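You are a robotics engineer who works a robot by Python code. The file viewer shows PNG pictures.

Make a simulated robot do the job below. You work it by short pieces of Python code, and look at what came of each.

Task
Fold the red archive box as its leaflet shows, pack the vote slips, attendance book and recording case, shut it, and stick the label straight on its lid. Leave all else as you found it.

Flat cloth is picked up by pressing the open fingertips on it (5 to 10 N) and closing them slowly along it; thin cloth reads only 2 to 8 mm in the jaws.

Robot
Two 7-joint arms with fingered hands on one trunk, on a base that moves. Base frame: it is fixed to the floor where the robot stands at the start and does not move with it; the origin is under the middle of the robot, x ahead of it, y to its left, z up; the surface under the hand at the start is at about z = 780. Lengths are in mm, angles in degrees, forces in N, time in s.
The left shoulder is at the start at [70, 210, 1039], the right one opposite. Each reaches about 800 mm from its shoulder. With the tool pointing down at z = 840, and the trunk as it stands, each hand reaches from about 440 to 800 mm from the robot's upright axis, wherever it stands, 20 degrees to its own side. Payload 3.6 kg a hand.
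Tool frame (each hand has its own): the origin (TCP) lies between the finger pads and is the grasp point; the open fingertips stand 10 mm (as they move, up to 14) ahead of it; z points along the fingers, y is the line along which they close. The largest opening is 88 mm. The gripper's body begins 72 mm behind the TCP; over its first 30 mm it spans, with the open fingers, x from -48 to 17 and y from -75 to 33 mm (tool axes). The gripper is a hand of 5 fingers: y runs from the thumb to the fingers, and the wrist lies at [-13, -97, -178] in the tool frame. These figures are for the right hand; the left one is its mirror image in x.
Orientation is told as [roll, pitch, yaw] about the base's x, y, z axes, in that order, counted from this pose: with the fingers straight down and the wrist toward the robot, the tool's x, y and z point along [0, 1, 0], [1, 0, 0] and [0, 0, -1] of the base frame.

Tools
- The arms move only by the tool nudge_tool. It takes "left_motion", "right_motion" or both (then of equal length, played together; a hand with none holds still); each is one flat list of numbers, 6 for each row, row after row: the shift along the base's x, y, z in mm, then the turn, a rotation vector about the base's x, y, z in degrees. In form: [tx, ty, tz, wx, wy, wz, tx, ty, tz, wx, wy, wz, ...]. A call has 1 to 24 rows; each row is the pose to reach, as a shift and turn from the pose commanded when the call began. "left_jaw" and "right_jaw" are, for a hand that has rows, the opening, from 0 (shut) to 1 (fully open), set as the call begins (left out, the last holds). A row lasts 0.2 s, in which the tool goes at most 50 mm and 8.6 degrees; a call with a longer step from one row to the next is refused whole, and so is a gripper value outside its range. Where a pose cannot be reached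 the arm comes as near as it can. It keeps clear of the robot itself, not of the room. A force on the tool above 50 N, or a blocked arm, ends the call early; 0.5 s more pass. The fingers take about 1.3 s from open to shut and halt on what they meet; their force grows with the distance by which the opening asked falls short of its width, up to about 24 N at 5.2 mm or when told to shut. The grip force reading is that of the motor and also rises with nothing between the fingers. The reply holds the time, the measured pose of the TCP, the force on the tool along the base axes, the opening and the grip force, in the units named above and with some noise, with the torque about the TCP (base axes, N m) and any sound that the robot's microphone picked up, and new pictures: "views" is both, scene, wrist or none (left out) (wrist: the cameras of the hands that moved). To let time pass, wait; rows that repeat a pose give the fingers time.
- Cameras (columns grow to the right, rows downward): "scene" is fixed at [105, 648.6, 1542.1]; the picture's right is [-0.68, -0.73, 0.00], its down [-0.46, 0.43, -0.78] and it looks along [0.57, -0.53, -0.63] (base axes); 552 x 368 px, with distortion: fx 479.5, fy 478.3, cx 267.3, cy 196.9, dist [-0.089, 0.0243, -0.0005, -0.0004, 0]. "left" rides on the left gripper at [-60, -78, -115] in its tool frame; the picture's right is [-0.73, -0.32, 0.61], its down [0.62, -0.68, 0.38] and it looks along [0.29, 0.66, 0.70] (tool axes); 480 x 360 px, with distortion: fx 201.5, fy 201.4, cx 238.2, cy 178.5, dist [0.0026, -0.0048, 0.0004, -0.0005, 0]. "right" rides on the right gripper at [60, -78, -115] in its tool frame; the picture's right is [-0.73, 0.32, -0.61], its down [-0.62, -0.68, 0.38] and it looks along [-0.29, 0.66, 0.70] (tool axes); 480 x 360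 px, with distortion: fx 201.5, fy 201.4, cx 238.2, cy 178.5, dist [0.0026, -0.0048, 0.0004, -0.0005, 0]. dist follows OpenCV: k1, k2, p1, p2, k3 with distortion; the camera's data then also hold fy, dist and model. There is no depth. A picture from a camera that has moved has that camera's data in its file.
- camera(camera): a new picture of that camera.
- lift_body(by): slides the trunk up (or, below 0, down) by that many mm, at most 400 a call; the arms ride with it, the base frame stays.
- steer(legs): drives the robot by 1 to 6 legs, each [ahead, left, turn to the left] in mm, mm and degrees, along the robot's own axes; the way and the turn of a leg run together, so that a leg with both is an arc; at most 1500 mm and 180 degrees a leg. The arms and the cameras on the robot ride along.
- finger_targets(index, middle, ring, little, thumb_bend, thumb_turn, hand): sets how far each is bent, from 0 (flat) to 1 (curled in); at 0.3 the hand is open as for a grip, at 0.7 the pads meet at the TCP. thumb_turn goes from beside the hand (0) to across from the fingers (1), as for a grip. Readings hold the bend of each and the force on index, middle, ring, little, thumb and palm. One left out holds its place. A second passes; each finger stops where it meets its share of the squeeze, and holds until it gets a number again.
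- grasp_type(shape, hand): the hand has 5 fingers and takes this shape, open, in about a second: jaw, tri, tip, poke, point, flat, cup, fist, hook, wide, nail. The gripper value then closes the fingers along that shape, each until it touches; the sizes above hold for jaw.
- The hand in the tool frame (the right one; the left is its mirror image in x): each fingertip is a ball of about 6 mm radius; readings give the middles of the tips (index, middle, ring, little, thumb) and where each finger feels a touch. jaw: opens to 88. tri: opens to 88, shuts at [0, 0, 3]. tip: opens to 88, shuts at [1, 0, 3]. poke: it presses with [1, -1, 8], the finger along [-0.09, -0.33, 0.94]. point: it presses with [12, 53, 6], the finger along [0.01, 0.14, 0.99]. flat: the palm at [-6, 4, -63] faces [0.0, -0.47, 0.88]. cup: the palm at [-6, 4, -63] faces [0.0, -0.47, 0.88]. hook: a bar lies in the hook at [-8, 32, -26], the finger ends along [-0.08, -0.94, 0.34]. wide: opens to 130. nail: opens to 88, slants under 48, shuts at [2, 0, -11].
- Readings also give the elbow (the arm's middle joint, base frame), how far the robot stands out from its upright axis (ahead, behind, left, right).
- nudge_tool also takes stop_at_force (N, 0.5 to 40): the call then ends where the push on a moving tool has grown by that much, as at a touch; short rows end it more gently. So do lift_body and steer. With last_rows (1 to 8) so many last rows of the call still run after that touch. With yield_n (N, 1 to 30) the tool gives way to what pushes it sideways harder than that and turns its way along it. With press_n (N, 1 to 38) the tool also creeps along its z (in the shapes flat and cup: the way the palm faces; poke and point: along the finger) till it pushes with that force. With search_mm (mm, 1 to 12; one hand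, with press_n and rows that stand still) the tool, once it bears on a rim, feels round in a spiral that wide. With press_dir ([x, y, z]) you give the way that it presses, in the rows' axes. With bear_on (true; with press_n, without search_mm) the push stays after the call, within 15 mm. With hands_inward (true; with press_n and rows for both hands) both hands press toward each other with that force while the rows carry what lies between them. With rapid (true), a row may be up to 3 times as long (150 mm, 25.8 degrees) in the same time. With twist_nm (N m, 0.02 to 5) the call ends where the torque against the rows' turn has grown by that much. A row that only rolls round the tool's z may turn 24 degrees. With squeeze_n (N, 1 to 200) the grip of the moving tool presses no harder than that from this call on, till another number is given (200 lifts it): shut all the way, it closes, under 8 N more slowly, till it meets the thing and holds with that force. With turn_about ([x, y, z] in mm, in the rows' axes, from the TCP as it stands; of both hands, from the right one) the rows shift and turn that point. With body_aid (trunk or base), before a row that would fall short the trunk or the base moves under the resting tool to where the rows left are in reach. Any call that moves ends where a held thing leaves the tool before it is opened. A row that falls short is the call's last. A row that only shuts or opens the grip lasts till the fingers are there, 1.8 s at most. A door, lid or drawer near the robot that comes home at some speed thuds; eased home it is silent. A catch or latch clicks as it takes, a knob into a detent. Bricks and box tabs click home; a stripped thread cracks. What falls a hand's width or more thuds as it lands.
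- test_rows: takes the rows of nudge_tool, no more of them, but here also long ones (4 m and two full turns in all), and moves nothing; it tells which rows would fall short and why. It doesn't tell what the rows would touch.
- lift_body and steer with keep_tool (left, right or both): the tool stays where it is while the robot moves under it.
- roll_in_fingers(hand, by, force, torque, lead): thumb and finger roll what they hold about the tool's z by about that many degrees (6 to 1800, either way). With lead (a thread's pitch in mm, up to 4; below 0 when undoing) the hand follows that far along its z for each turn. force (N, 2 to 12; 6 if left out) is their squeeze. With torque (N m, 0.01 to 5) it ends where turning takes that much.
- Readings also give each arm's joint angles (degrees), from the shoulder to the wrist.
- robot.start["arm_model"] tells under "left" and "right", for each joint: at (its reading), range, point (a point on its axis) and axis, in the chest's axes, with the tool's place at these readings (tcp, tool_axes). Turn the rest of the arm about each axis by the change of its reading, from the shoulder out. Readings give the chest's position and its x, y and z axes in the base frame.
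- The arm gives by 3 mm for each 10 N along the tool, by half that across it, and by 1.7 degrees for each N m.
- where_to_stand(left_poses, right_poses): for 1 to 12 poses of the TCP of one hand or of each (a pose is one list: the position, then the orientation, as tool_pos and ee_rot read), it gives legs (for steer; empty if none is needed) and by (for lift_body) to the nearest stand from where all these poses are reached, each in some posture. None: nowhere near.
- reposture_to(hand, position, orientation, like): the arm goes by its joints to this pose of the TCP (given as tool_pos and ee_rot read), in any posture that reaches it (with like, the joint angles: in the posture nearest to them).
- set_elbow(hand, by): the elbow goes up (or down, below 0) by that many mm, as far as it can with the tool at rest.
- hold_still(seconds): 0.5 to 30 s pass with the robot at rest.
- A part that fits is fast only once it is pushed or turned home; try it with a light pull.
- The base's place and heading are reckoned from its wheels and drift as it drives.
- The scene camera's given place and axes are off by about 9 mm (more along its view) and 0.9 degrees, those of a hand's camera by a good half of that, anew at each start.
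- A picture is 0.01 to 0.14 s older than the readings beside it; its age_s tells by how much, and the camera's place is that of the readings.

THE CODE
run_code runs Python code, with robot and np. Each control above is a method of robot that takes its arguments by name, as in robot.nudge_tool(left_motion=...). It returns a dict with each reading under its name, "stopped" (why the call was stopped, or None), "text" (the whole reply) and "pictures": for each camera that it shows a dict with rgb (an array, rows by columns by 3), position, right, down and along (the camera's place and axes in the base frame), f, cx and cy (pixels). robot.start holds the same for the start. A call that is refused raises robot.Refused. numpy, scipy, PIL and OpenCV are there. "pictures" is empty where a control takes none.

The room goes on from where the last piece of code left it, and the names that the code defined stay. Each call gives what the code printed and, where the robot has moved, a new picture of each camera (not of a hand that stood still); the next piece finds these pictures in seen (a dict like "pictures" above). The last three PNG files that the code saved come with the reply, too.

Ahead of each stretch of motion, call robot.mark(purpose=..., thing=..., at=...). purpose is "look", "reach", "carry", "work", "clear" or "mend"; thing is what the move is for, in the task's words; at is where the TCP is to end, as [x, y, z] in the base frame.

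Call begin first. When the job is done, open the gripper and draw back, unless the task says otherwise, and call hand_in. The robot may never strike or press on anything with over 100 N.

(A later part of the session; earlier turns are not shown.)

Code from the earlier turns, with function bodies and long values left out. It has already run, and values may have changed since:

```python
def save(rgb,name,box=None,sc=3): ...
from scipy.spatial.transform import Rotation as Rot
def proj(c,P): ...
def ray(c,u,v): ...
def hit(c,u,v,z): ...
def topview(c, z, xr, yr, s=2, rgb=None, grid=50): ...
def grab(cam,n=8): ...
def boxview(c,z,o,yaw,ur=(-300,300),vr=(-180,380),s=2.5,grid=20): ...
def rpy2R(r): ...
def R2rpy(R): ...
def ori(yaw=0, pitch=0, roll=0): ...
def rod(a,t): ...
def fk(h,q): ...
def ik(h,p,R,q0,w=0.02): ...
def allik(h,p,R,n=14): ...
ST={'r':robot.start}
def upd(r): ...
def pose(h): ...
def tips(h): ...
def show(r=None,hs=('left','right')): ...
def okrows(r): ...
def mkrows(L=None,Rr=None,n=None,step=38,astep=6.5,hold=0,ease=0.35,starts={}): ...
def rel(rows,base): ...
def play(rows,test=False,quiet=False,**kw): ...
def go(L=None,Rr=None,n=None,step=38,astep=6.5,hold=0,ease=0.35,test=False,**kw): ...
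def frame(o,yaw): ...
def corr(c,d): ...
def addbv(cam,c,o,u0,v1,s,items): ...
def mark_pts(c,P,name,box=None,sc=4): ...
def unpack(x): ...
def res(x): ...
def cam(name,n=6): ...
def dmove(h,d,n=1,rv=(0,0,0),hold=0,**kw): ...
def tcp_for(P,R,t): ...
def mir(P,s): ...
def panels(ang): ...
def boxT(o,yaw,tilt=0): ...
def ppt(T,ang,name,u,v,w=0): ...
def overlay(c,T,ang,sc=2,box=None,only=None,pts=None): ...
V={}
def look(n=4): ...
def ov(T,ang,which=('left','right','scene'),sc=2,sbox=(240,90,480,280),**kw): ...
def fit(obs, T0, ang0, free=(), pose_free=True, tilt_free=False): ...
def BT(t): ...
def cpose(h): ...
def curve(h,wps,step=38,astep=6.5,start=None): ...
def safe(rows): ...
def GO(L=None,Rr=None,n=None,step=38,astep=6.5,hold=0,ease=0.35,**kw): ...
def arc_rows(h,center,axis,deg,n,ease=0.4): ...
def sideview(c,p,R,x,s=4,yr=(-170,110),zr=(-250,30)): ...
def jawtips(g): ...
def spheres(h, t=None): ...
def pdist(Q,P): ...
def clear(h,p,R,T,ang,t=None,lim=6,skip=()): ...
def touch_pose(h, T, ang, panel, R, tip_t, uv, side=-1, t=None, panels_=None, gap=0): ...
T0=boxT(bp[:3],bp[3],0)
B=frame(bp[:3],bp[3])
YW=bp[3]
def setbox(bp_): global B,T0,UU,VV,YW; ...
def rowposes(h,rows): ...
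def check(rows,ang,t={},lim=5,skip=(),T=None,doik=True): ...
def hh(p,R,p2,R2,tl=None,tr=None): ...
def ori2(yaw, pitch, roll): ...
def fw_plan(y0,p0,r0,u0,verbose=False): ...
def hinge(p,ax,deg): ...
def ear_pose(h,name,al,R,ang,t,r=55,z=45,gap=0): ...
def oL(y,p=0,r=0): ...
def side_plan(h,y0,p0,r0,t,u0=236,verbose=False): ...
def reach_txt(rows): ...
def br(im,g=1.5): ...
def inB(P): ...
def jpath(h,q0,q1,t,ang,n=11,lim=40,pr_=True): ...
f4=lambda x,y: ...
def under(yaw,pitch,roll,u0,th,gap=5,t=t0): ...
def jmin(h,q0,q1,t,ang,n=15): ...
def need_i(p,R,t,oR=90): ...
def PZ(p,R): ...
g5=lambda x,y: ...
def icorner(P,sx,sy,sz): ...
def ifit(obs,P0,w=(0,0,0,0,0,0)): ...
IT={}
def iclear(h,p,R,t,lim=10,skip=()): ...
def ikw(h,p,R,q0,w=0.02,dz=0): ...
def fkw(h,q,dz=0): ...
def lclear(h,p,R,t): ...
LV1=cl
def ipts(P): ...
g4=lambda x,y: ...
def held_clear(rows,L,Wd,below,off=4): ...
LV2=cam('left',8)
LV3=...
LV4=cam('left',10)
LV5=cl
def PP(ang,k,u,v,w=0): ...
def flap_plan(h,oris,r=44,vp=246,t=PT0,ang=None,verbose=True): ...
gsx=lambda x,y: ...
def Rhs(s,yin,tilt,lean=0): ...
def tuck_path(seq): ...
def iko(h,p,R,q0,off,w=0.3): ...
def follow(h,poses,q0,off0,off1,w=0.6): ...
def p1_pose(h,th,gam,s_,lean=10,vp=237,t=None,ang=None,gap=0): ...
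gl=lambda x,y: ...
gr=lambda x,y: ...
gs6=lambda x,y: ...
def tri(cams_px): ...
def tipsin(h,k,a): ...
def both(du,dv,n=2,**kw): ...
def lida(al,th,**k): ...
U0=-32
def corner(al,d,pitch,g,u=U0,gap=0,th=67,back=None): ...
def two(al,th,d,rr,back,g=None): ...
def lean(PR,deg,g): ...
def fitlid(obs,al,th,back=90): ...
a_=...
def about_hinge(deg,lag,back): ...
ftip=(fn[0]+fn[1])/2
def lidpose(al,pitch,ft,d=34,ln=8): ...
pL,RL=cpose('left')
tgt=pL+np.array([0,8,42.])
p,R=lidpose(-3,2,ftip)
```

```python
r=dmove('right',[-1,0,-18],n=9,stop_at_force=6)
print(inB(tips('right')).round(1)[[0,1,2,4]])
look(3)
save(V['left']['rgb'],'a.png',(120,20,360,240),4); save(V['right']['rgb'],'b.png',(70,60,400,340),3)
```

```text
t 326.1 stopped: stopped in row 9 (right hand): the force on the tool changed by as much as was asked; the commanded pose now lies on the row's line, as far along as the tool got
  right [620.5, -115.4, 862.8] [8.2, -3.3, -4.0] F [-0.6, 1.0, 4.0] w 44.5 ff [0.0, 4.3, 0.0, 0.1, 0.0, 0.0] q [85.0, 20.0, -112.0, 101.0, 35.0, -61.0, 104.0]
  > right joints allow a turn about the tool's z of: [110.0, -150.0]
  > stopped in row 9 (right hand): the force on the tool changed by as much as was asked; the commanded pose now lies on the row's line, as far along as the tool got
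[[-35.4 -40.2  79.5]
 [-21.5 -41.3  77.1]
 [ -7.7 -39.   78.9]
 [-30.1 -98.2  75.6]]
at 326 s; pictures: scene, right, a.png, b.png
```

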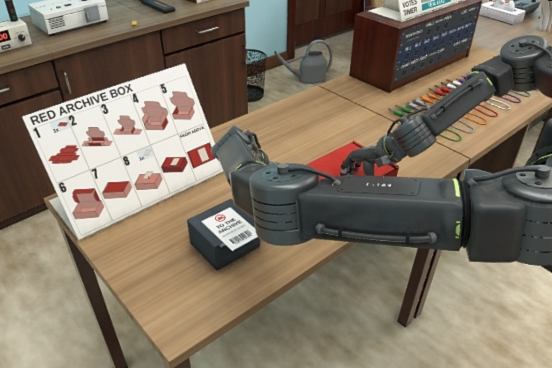

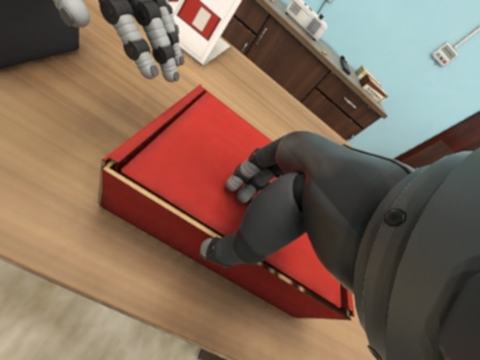

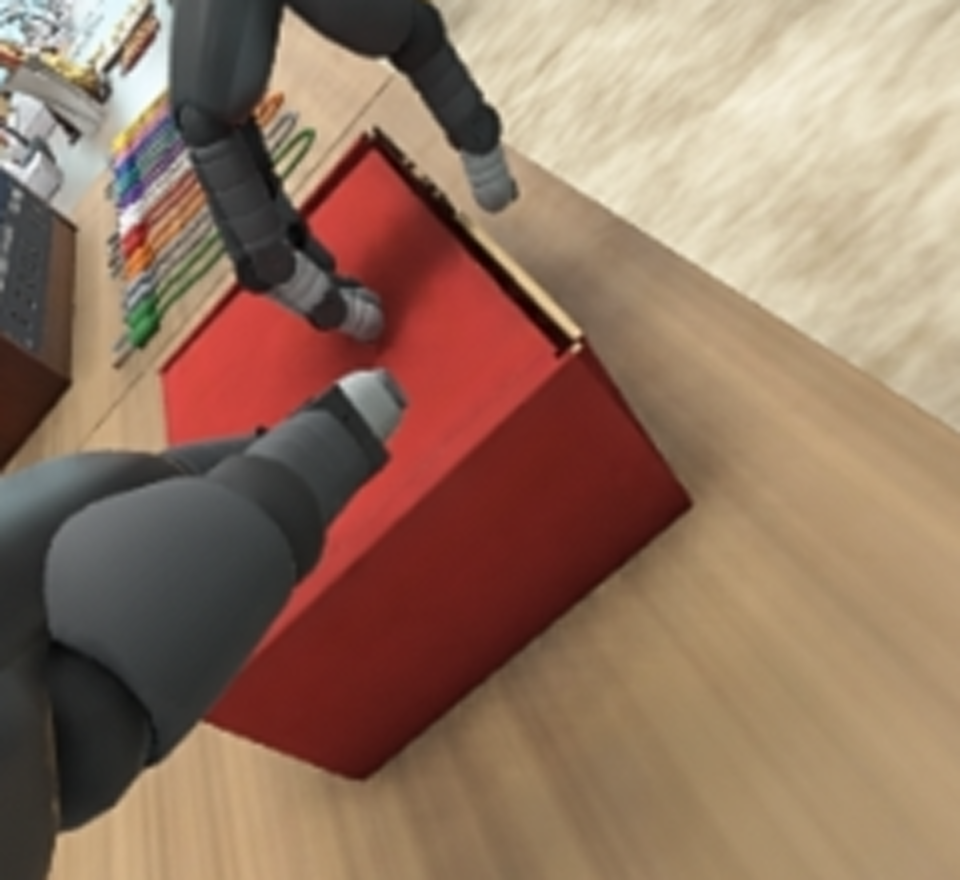

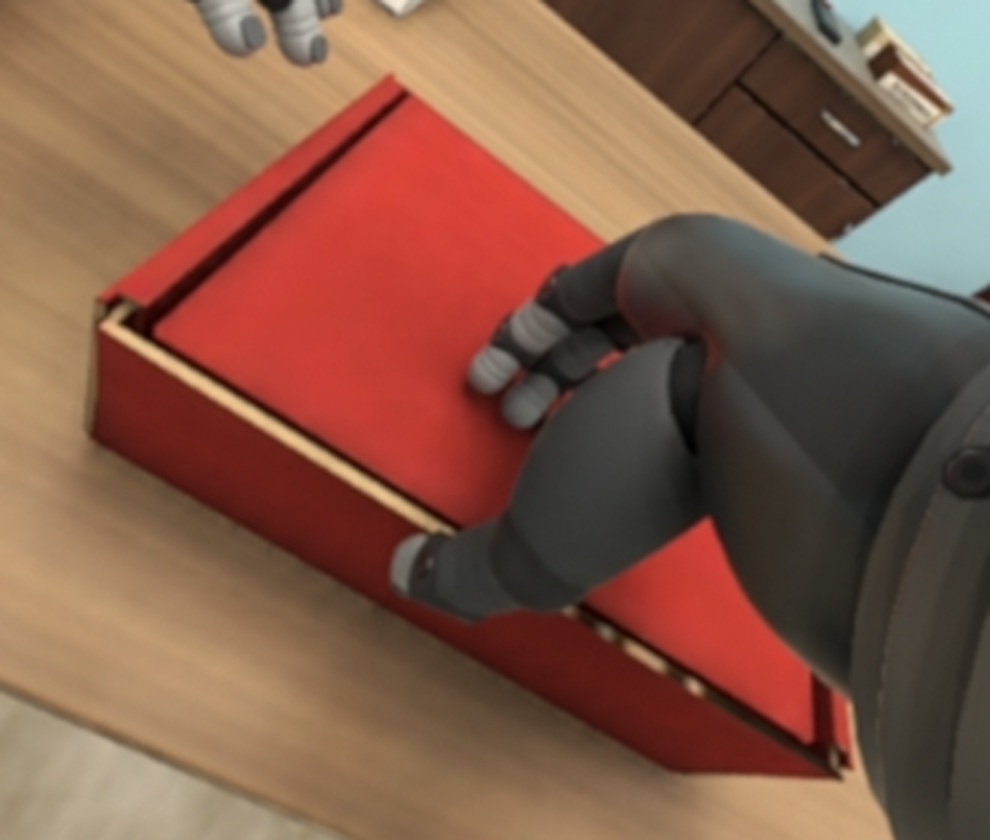

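```python
p,R=cpose('right')
robot.mark(purpose='clear',thing='lid of the archive box',at=(p+[0,0,35]).round().tolist())
r=dmove('right',[0,0,35],n=4)
look(4)
save(V['left']['rgb'],'a.png',(120,20,360,240),4); save(V['right']['rgb'],'b.png',(70,60,400,340),3)
```

```text
t 328.4 stopped: None
  right [619.4, -114.1, 897.7] [8.2, -3.0, -3.9] F [0.6, 0.4, 0.2] w 45.8 ff [0.0, 0.0, 0.0, 0.1, 0.0, 0.0] q [88.0, 21.0, -109.0, 104.0, 40.0, -63.0, 101.0]
  > right joints allow a turn about the tool's z of: [100.0, -60.0]
at 328 s; pictures: scene, right, a.png, b.png
```

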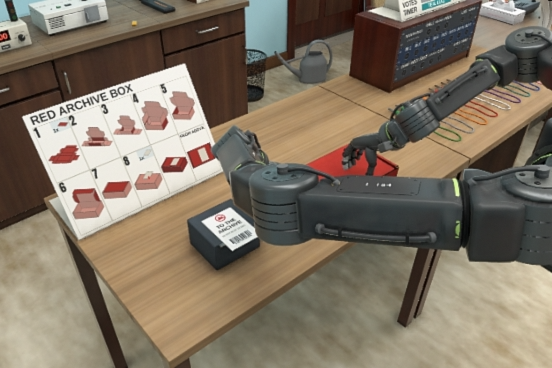

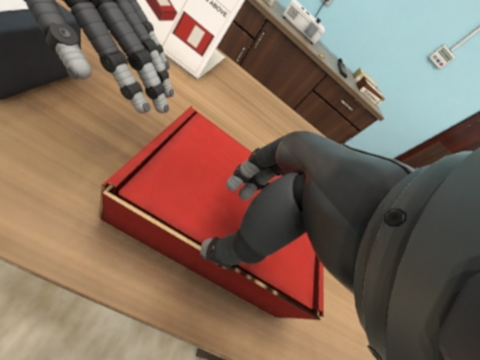

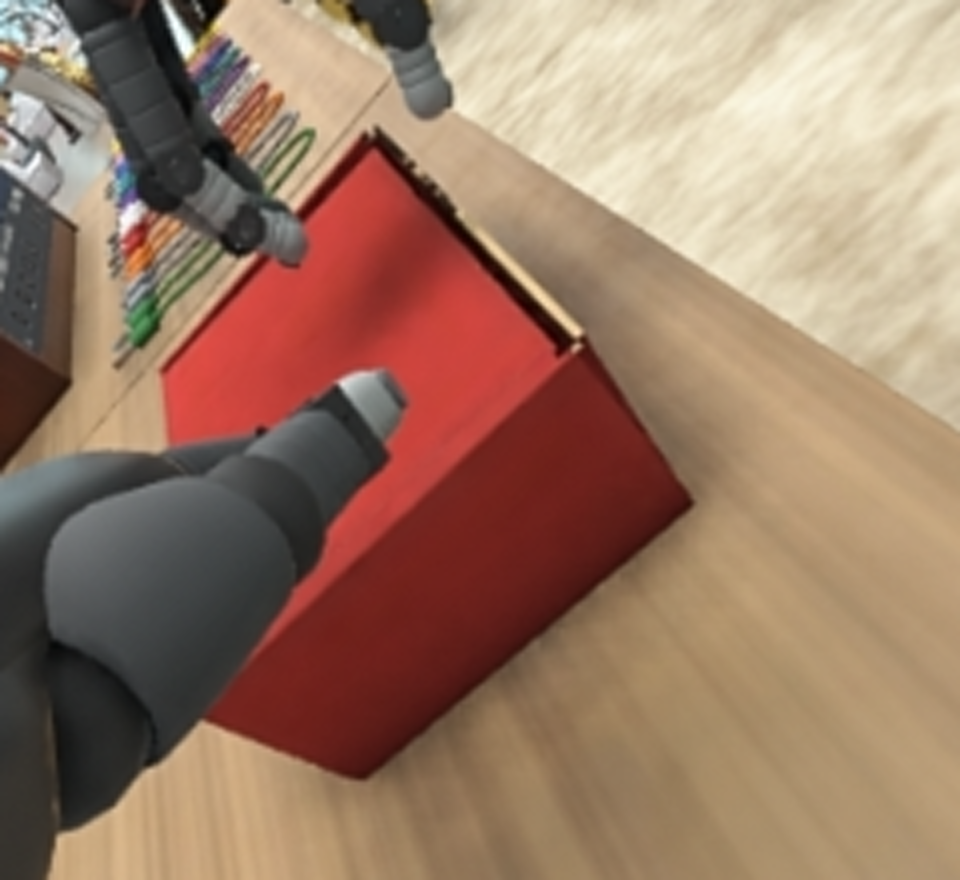

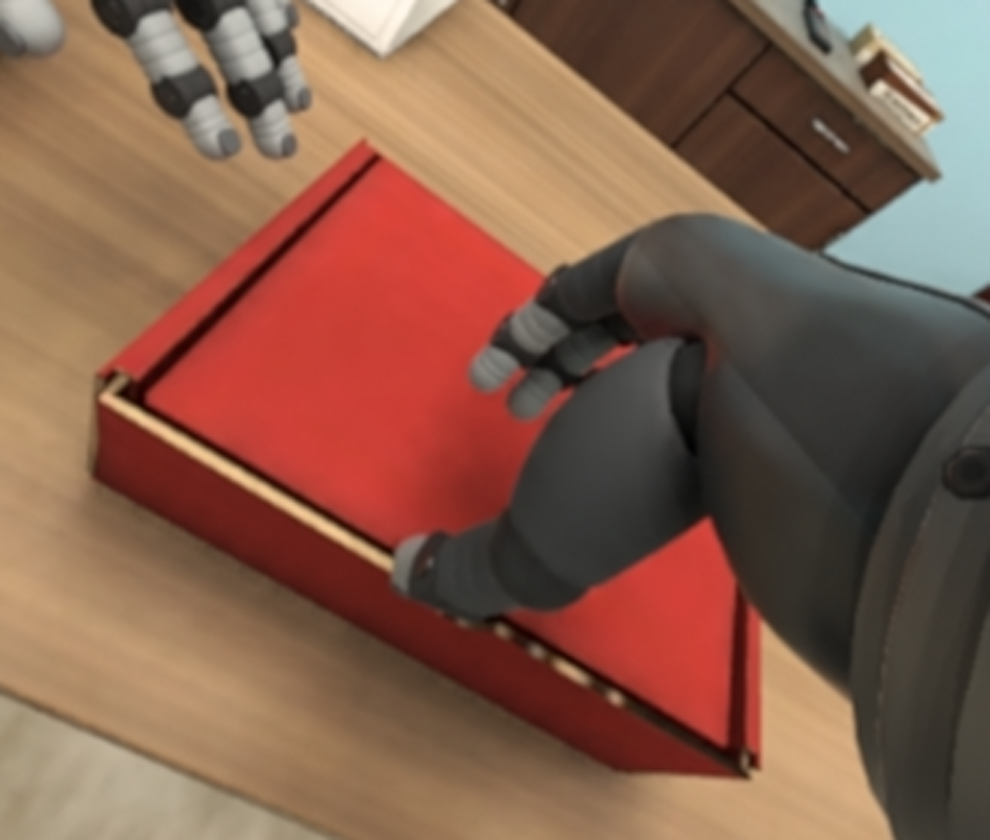

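```python
a2=dict(a_,lid=180-a_['back']+1,tuck=88,dL=90,dR=90)
ov(T0,a2,('left','right'),sc=3)
```

```text
at 328 s; pictures: a.png, b.png
```

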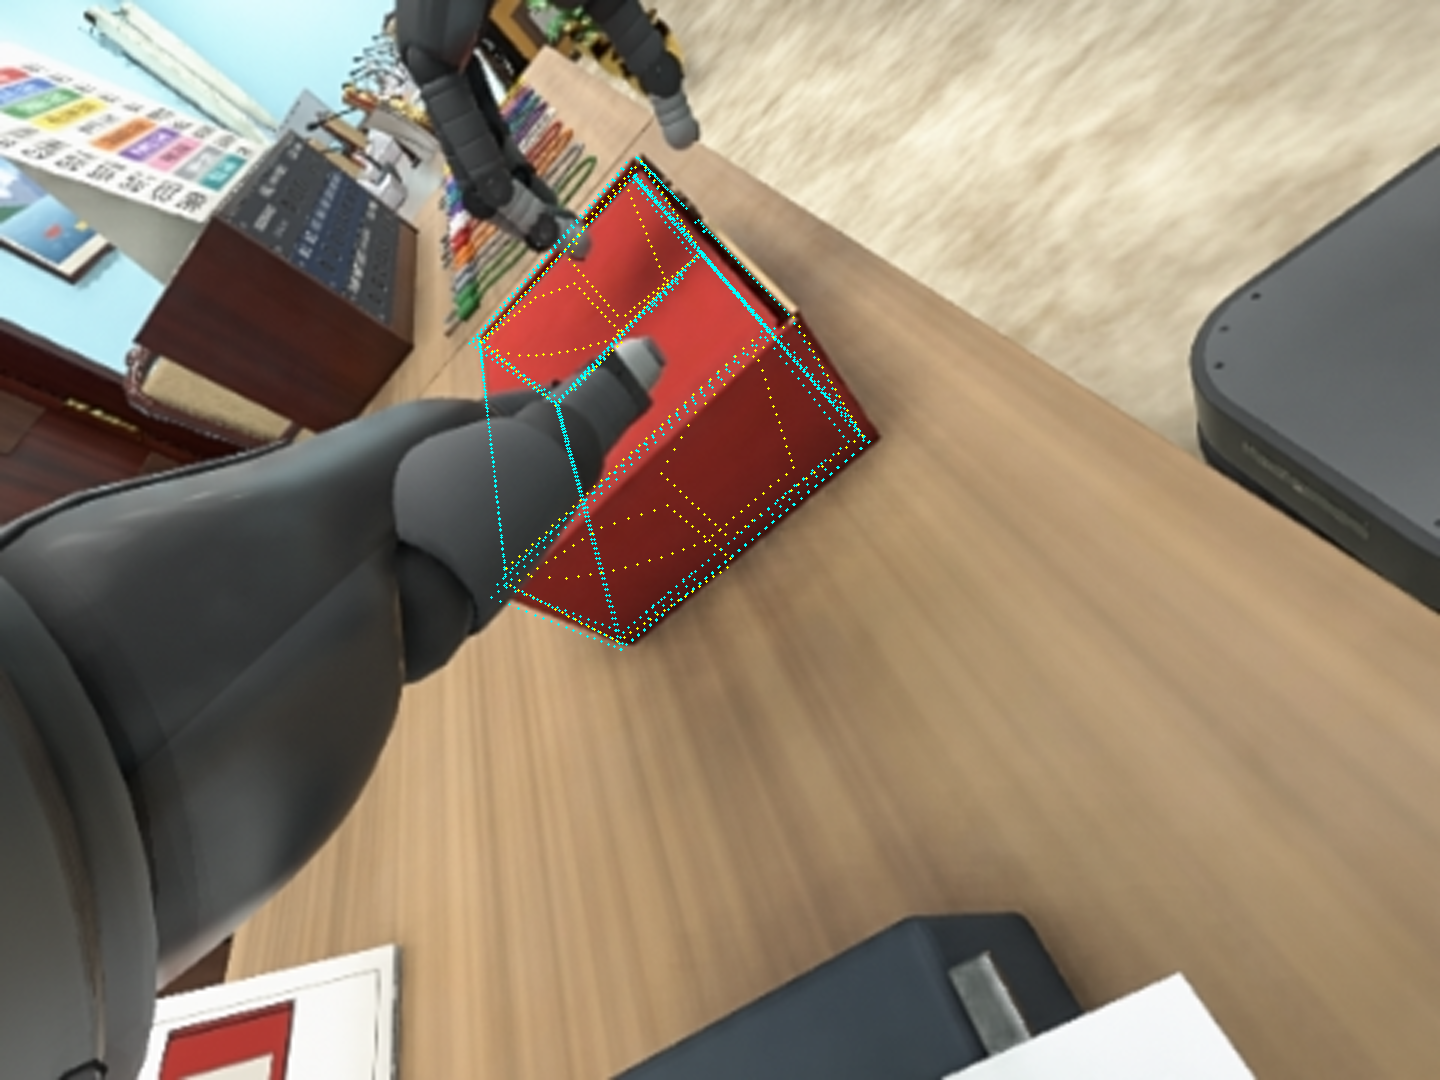

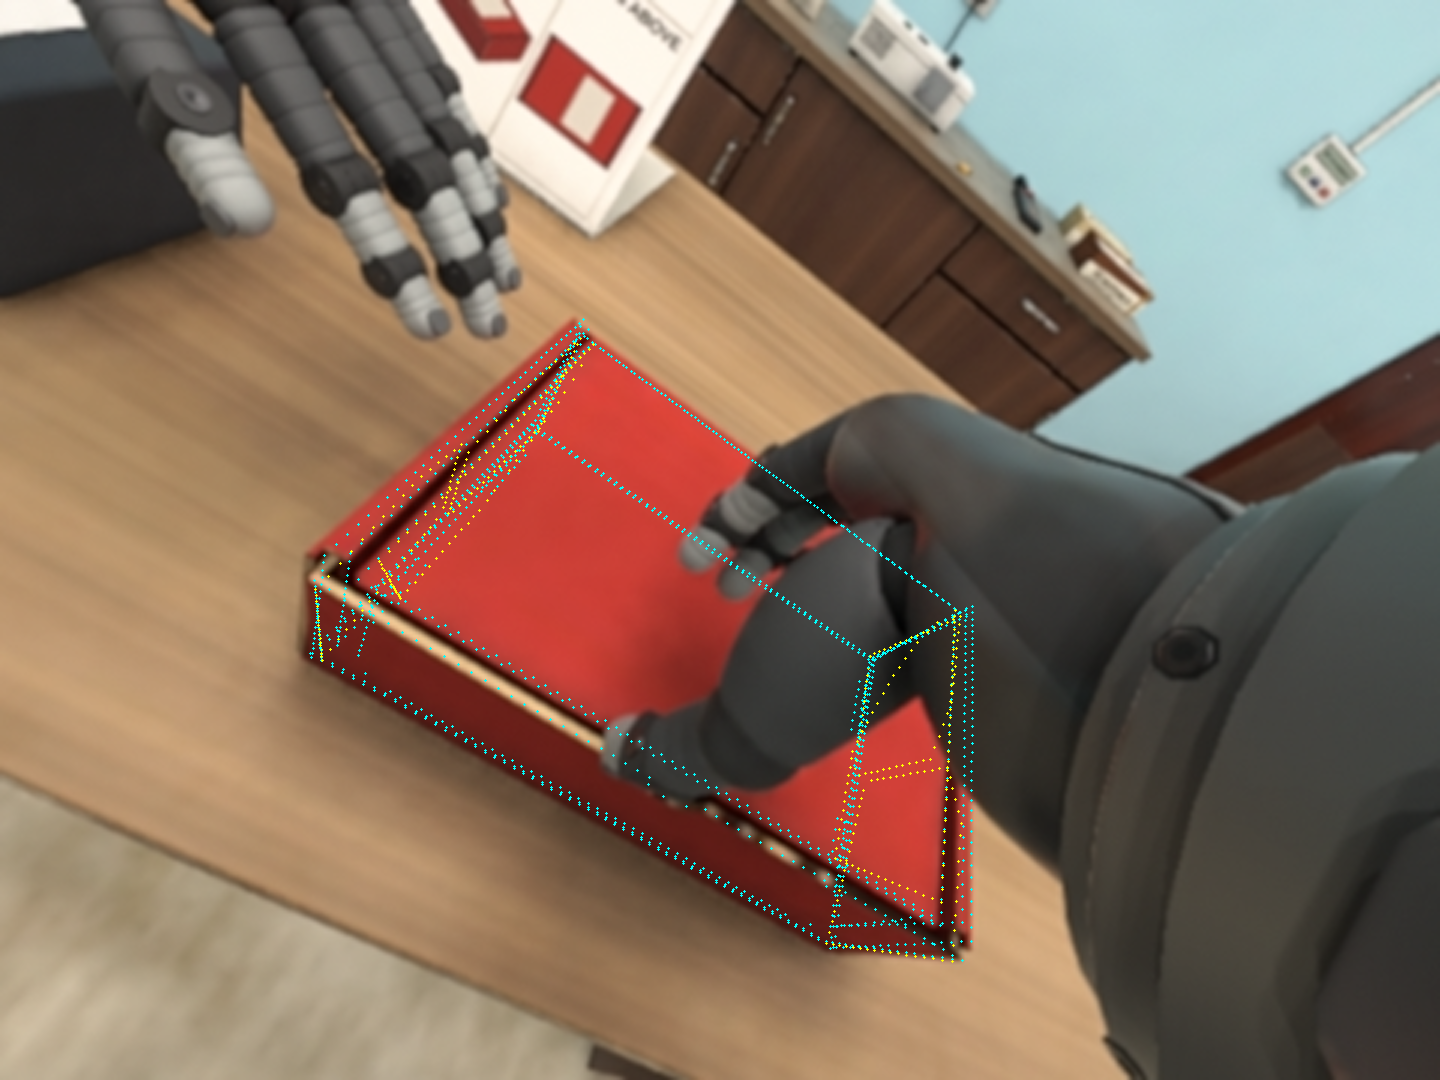

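```python
look(6)
save(LV3['rgb'],'a.png',None,2.5); save(LV4['rgb'],'b.png',None,2.5); save(V['scene']['rgb'],'c.png',(175,185,285,280),9)
for n,c in (('LV1',LV1),('LV2',LV2),('LV3',LV3),('LV4',LV4),('LV5',LV5),('now',V['left'])): print(n,np.round(c['position']),np.round(c['along'],2))
```

```text
LV1 [ 766.  259. 1025.] [ 0.71  0.08 -0.7 ]
LV2 [ 759.  236. 1010.] [ 0.7   0.13 -0.7 ]
LV3 [614. 301. 944.] [ 0.69  0.16 -0.71]
LV4 [ 614.  290. 1009.] [ 0.69  0.16 -0.7 ]
LV5 [765.  78. 943.] [ 0.68  0.17 -0.71]
now [634. 153. 979.] [ 0.22 -0.7  -0.68]
at 328 s; pictures: a.png, b.png, c.png
```

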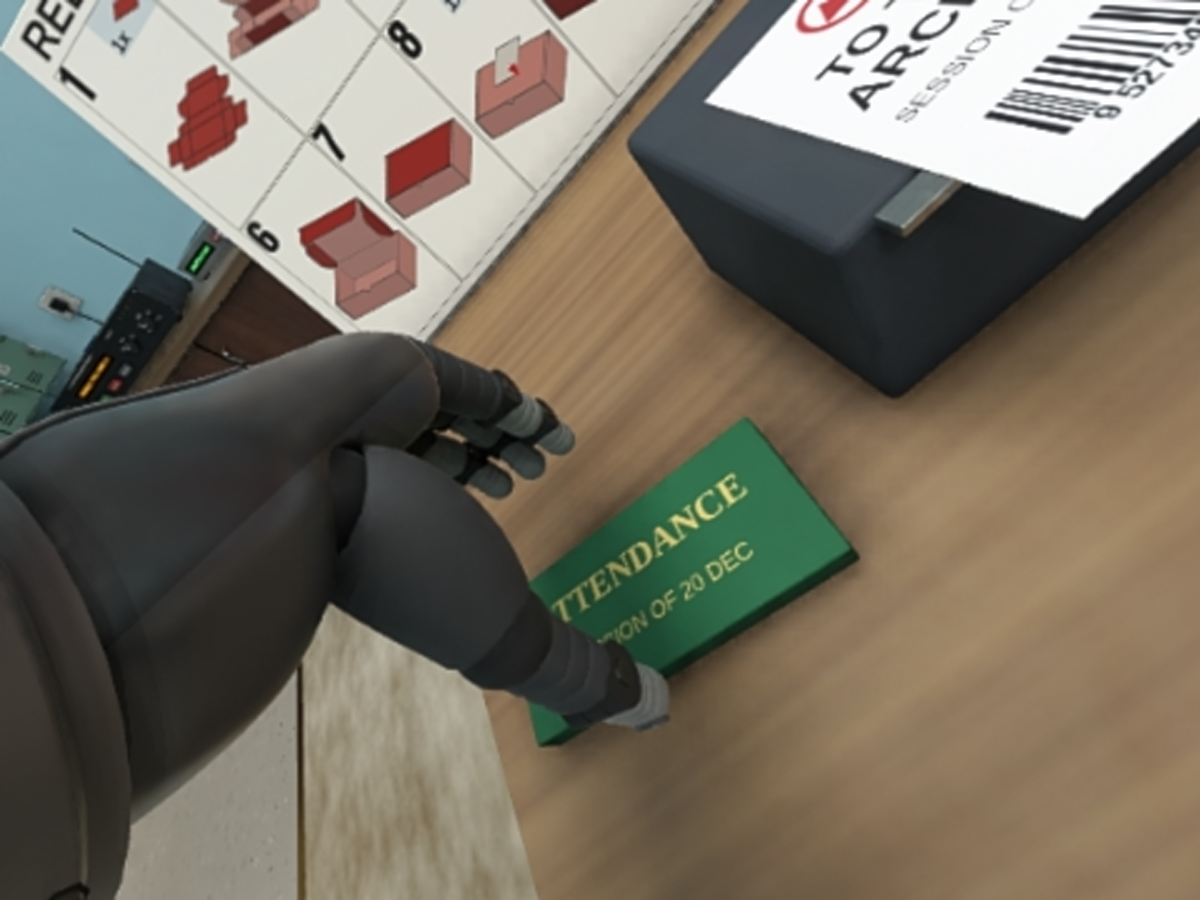

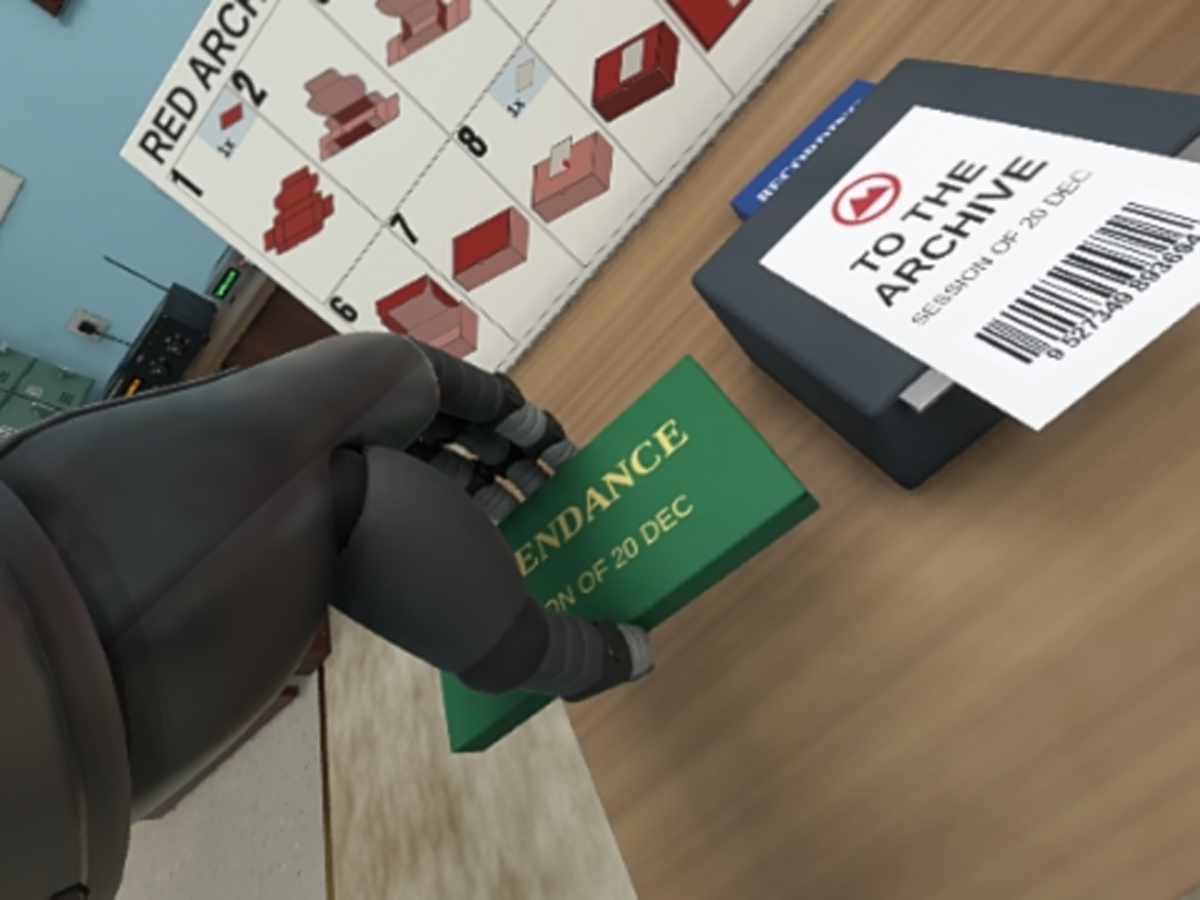

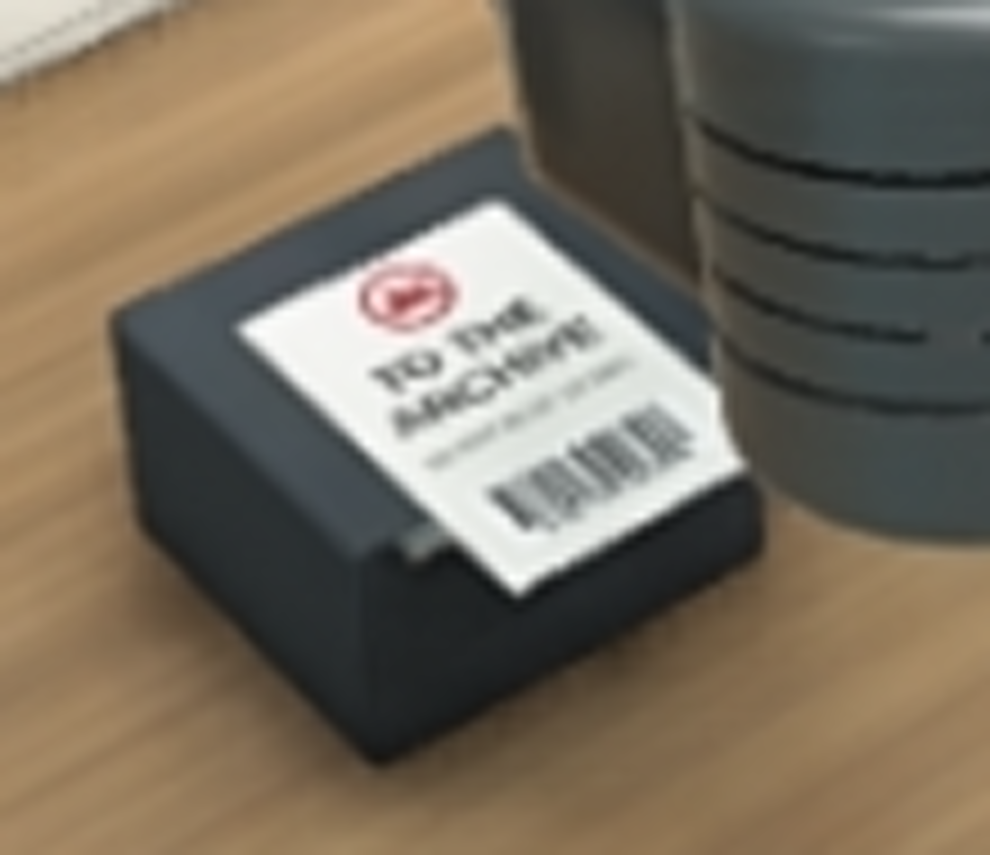

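```python
def P_(x,y,s,ox=0,oy=0): return (ox+(x+.5)/s-.5, oy+(y+.5)/s-.5)
S=V['scene']; Ln=V['left']
fl=[(LV3,P_(704,102,2.5)),(LV4,P_(759,263,2.5)),(S,P_(235,327,9,175,185))]
fr=[(LV4,P_(915,105,2.5)),(S,P_(497,198,9,175,185))]
nl=[(LV3,P_(1085,218,2.5)),(LV4,P_(1038,430,2.5)),(S,P_(517,597,9,175,185))]
for n,o in (('fl',fl),('fr',fr),('nl',nl)):
    X=tri(o); print(n,X.round(1),[ (proj(c,X)[0]-p).round(1).tolist() for c,p in o])
    if len(o)==3: print('  wrist only',tri(o[:2]).round(1))
    for z in (848,851,854): print('   z',z,[hit(c,*p,z).round(1)[:2].tolist() for c,p in o])
for z in (845,848,851,854): print('nr',hit(Ln,*P_(1181,973,3),z).round(1))
# lip
lip=[(LV3,P_(905,232,2.5)),(LV4,P_(921,411,2.5))]
print('lip near-left',tri(lip).round(1)); 
print('lip near-right',hit(Ln,*P_(985,951,3),850).round(1),hit(Ln,*P_(948,966,3),850).round(1))
print('disp foot',tri([(LV3,P_(897,398,2.5)),(LV4,P_(912,490,2.5)),(S,P_(375,768,9,175,185))]).round(1))
```

```text
fl [769.6 225.1 853.7] [[0.4, 0.4], [-1.2, -0.1], [0.4, 0.1]]
  wrist only [766.7 225.9 855.6]
   z 848 [[780.3, 220.0], [773.9, 222.3], [775.9, 222.0]]
   z 851 [[775.0, 222.6], [770.9, 223.5], [773.0, 223.9]]
   z 854 [[769.8, 225.1], [767.9, 224.8], [770.1, 225.7]]
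fr [753.6 156.6 864.3] [[-0.4, -0.3], [0.1, 0.2]]
   z 848 [[768.7, 141.8], [769.9, 144.5]]
   z 851 [[765.8, 144.6], [767.0, 146.7]]
   z 854 [[762.9, 147.4], [764.2, 148.9]]
nl [654.5 233.8 853.7] [[1.6, 1.9], [-1.7, 0.1], [0.2, -0.4]]
  wrist only [654.  234.3 855.6]
   z 848 [[658.2, 228.9], [655.4, 231.2], [658.5, 231.4]]
   z 851 [[656.8, 231.2], [654.6, 232.3], [656.2, 233.2]]
   z 854 [[655.4, 233.4], [653.8, 233.4], [653.8, 235.1]]
nr [649.6 155.4 845. ]
nr [649.3 155.4 848. ]
nr [649.  155.3 851. ]
nr [648.6 155.2 854. ]
lip near-left [678.8 244.2 853.6]
lip near-right [673.  140.8 850. ] [680.2 139.8 850. ]
disp foot [688.1 252.4 783.7]
at 328 s; pictures: none, as the robot has not moved
```

```python
r=ST['r']
CH=np.array(r['chest position']); CA=np.array(r['chest axes']).T
LY=-4.2; lv=np.array([np.cos(np.radians(LY)),np.sin(np.radians(LY)),0]); lu=np.array([lv[1],-lv[0],0])
LN=np.array([651.5,194.5,853.5])
def tclear(h,p,R,t):
    S,N=spheres(h,t); W=p+S[:,:3]@R.T
    ex=543.6+0.0465*(W[:,1]+225); d=np.hypot(np.maximum(ex-W[:,0],0),np.maximum(W[:,2]-780.5,np.maximum(745-W[:,2],0)))-S[:,3]; i=d.argmin(); return N[i],round(d[i])
for pit in (60,70,75,80,85,90):
    for yw in (-4,-25):
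        R=ori(yw,pit); p=LN+lv*9
        print(pit,yw,[tclear('left',p,R,jawtips(g)) for g in (0,0.3)],iclear('left',p,R,jawtips(0.3),skip=('slips','book','case')))
for dz in (0,-100,-200,-300):
    for yw in (-4,-25):
        for nm,p,R in (('pick',LN+lv*9,ori(yw,75)),('place',B(19,-42,100),ori(yw,72))):
            s=allik('left',CA.T@(p-CH-[0,0,dz]),CA.T@R,n=10)
            s.sort(key=lambda o:-o[2])
            print(dz,yw,nm,[(o[0].round().astype(int).tolist(),round(o[2])) for o in s[:3]])
```

```text
60 -4 [('ring', 58), ('tT', 46)] []
60 -25 [('ring', 53), ('tT', 46)] []
70 -4 [('ring', 37), ('ring', 37)] []
70 -25 [('ring', 30), ('ring', 30)] []
75 -4 [('ring', 26), ('ring', 26)] []
75 -25 [('ring', 19), ('ring', 19)] []
80 -4 [('ring', 16), ('ring', 16)] []
80 -25 [('ring', 7), ('ring', 7)] []
85 -4 [('ring', 5), ('ring', 5)] []
85 -25 [('ring', -4), ('ring', -4)] []
90 -4 [('ring', -5), ('ring', -5)] []
90 -25 [('ring', -16), ('ring', -16)] []
0 -4 pick [([-8, 30, -12, 86, 46, 41, -18], 40), ([2, 47, -39, 86, -106, -57, 149], 23), ([0, -9, 34, 86, 129, -43, -133], 14)]
0 -4 place [([14, -1, -50, 77, 74, 55, -72], 22)]
0 -25 pick [([-5, 31, -4, 76, 3, 45, 30], 36), ([1, 46, -28, 76, 38, 51, 9], 30), ([3, 4, 32, 76, 125, -59, -117], 22)]
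0 -25 place [([22, 16, -61, 84, -100, -45, 123], 36), ([13, 9, -47, 84, 64, 35, -52], 32)]
-100 -4 pick [([-12, 31, -1, 107, 61, 24, -34], 37), ([-12, 21, 6, 107, 36, 16, -15], 37)]
-100 -4 place [([17, 2, -51, 96, -88, -54, 85], 25), ([16, 1, -50, 96, 91, 53, -95], 24)]
-100 -25 pick [([-10, 46, -5, 98, 29, 31, 16], 46), ([-7, 21, 16, 98, -36, 33, 66], 44), ([0, 6, 30, 98, 116, -46, -96], 29)]
-100 -25 place [([22, 17, -54, 103, -78, -38, 96], 40), ([19, 15, -50, 103, 100, 34, -85], 38)]
-200 -4 pick [([-9, 57, -10, 122, 110, 40, -65], 22), ([-7, 18, 14, 122, 12, -6, 9], 22), ([-8, 23, 11, 122, -38, -7, 62], 22)]
-200 -4 place [([24, 0, -49, 108, -71, -56, 63], 23), ([24, 0, -49, 108, 109, 56, -117], 23)]
-200 -25 pick [([0, 14, 27, 113, 102, -36, -71], 31), ([-13, 66, -5, 113, 71, 30, -11], 31), ([-6, 28, 19, 113, -57, 21, 96], 31)]
-200 -25 place [([34, 19, -55, 115, 128, 46, -105], 29), ([29, 16, -50, 115, -51, -41, 69], 29)]
-300 -4 pick [([1, 78, -12, 132, 134, 50, -70], 12), ([-4, 65, -1, 132, -41, -40, 96], 12), ([1, 32, 12, 132, -4, -26, 37], 12)]
-300 -4 place [([35, -5, -46, 114, 123, 63, -134], 18), ([34, -6, -45, 114, -57, -62, 45], 17)]
-300 -25 pick [([40, 93, -56, 121, 101, 39, -19], 23), ([13, 15, 31, 121, -103, 44, 139], 23), ([4, 29, 24, 121, 82, -27, -36], 23)]
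-300 -25 place [([39, 12, -45, 121, -31, -51, 50], 23), ([48, 19, -54, 121, 148, 57, -117], 16)]
at 328 s; pictures: none, as the robot has not moved
```

```python
def Rlab(th,yo=-16,ly=LY,rl=0): return (Rot.from_euler('z',ly,degrees=True)*Rot.from_euler('y',th,degrees=True)*Rot.from_euler('x',rl,degrees=True)).as_matrix()@ori(yo,90)
Rp=Rlab(13); print(R2rpy(Rp), Rp.round(2))
pk=LN+lv*9
pre=pk-Rp[:,2]*45+[0,0,-6]
wL=[(np.array([665,95,905.]),ori(-75,12)),(np.array([625,160,905.]),ori(-42,45)),(pre,Rp)]
wR=[(B(105,10,135),ori(YW,0))]
rows=mkrows(wL,wR)
play(rows,test=True)
```

```text
[-16.  -77.   -4.2] [[ 0.34  0.22  0.91]
 [ 0.94 -0.02 -0.34]
 [-0.06  0.97 -0.22]]
17 rows; every row is in reach
left fingertips at the last pose, as now bent (base frame): [[617.0, 204.0, 942.0], [628.0, 221.0, 948.0], [629.0, 239.0, 941.0], [622.0, 260.0, 923.0], [583.0, 189.0, 916.0]]
right fingertips at the last pose, as now bent (base frame): [[716.0, -254.0, 913.0], [716.0, -268.0, 914.0], [715.0, -282.0, 917.0], [715.0, -295.0, 927.0], [658.0, -255.0, 914.0]]
at 328 s; pictures: scene
```

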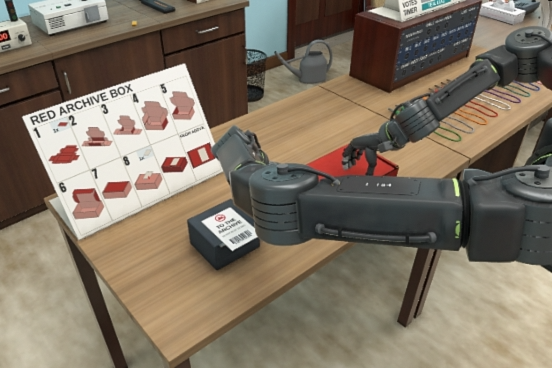

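```python
A2=dict(a_,lid=180-a_['back']+1,tuck=88,dL=90,dR=90,front=86)
IT['disp']=[737,186,-4,116,112,73]+list(IT['disp'][6:])
IT['label']=[709,190.6,-4.2,78,116,74]
q=np.array(ST['r']['left_joint angles'])
for i,(p,R) in enumerate([cpose('left')]+rowposes('left',rows)):
    g=max(0.35,1-i/8)
    q,e,mg=ikw('left',p,R,q,w=0.02)
    print(i,p.round(),tclear('left',p,R,jawtips(g)),iclear('left',p,R,jawtips(g),lim=25,skip=('slips','book','case')),clear('left',p,R,T0,A2,jawtips(g),15),q.round(),round(mg))
plc=B(19,-44,100)
w2=wL+[(pk,Rp),(pk+[0,0,50],Rp),(np.array([645,40,925.]),Rp),(plc+[0,0,25],Rp),(plc,Rlab(12))]
r2=mkrows(w2,None); play(r2,test=True)
```

```text
0 [689.  67. 869.] ('tT', 79) ['disp:tT+12'] [] [  80.   41. -100.   64.  -48.   59.   98.] 22
1 [684.  73. 879.] ('tT', 86) ['disp:tT+18'] [] [ 79.  46. -97.  69. -50.  57. 103.] 24
2 [678.  79. 890.] ('tT', 95) [] [] [ 77.  50. -94.  75. -52.  54. 108.] 27
3 [672.  86. 900.] ('tT', 103) [] [] [ 75.  55. -90.  80. -54.  50. 113.] 31
4 [665.  95. 905.] ('tT', 106) [] [] [ 72.  59. -87.  85. -54.  45. 115.] 36
5 [658. 104. 905.] ('tT', 106) [] [] [ 68.  64. -85.  90. -52.  39. 116.] 42
6 [651. 114. 905.] ('tT', 105) [] [] [ 64.  68. -83.  94. -47.  32. 113.] 49
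7 [643. 125. 905.] ('tT', 103) [] [] [ 57.  73. -79.  99. -38.  24. 105.] 45
8 [636. 136. 905.] ('tT', 101) [] [] [ 44.  76. -69. 102. -21.  17.  87.] 42
9 [630. 146. 905.] ('tT', 100) [] [] [ 22.  77. -50. 105.   3.  15.  62.] 39
10 [626. 157. 905.] ('tT', 99) [] [] [  9.  76. -40. 106.  33.  17.  31.] 38
11 [624. 166. 904.] ('tT', 96) [] [] [  8.  77. -44. 105.  56.  25.   9.] 39
12 [622. 175. 899.] ('tT', 91) [] [] [  4.  75. -43. 104.  63.  33.   0.] 40
13 [621. 184. 892.] ('tT', 83) [] [] [ -3.  71. -37. 101.  63.  39.  -2.] 42
14 [620. 191. 883.] ('tT', 73) [] [] [-10.  62. -27.  98.  56.  41.  -1.] 40
15 [620. 198. 874.] ('tT', 64) [] [] [-15.  51. -16.  94.  42.  41.   6.] 40
16 [619. 204. 865.] ('tT', 55) [] [] [-16.  38.  -5.  89.  22.  42.  17.] 39
17 [619. 209. 857.] ('ring', 47) ['label:rT+22'] [] [-14.  27.   4.  84.   6.  45.  27.] 36
36 rows; every row is in reach
left fingertips at the last pose, as now bent (base frame): [[637.0, -171.0, 967.0], [648.0, -154.0, 973.0], [650.0, -136.0, 966.0], [643.0, -115.0, 949.0], [604.0, -186.0, 940.0]]
at 328 s; pictures: scene
```

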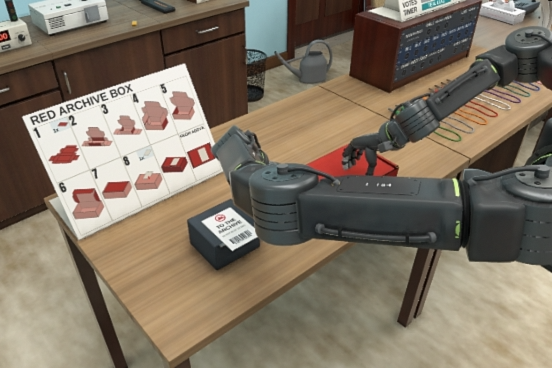

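```python
robot.mark(purpose='reach',thing='label',at=pk.round().tolist())
r=upd(robot.grasp_type(shape='tri',hand='left'))
rows=safe(mkrows(wL,wR))
r=play(rows,left_jaw=0.38,right_jaw=0.3)
print(ST['r']['left_fingertips'],ST['r']['left_elbow'],ST['r']['chest position'])
look(6)
save(V['left']['rgb'],'a.png',None,2.5); save(V['right']['rgb'],'b.png',None,2.5); save(V['scene']['rgb'],'c.png',(180,100,440,300),4)
```

```text
t 333.3 stopped: None
  left [620.3, 209.3, 857.4] [-15.4, -77.2, -4.6] F [-1.1, 0.8, 0.0] w 33.8 ff [0.0, 0.0, 0.0, 0.0, 0.0, 0.0] q [-14.0, 35.0, -7.0, 85.0, 24.0, 47.0, 14.0]
  right [688.0, -256.7, 917.6] [-0.2, -0.2, -4.2] F [-0.4, 0.7, -0.1] w 26.7 ff [0.0, 0.0, 0.0, 0.0, 0.0, 0.0] q [96.0, 31.0, -114.0, 91.0, 56.0, -52.0, 74.0]
  > left joints allow a turn about the tool's z of: [150.0, -70.0]
  > right joints allow a turn about the tool's z of: [80.0, -30.0]
[[-7.8, 22.2, 3.4], [7.9, 23.2, 2.8], [20.3, -5.0, -47.0], [30.9, -7.1, -51.9], [0.5, -23.2, 2.2]] [179.7, 311.5, 935.3] [95.2, -65.0, 1183.8]
at 333 s; pictures: scene, right, left, a.png, b.png, c.png
```

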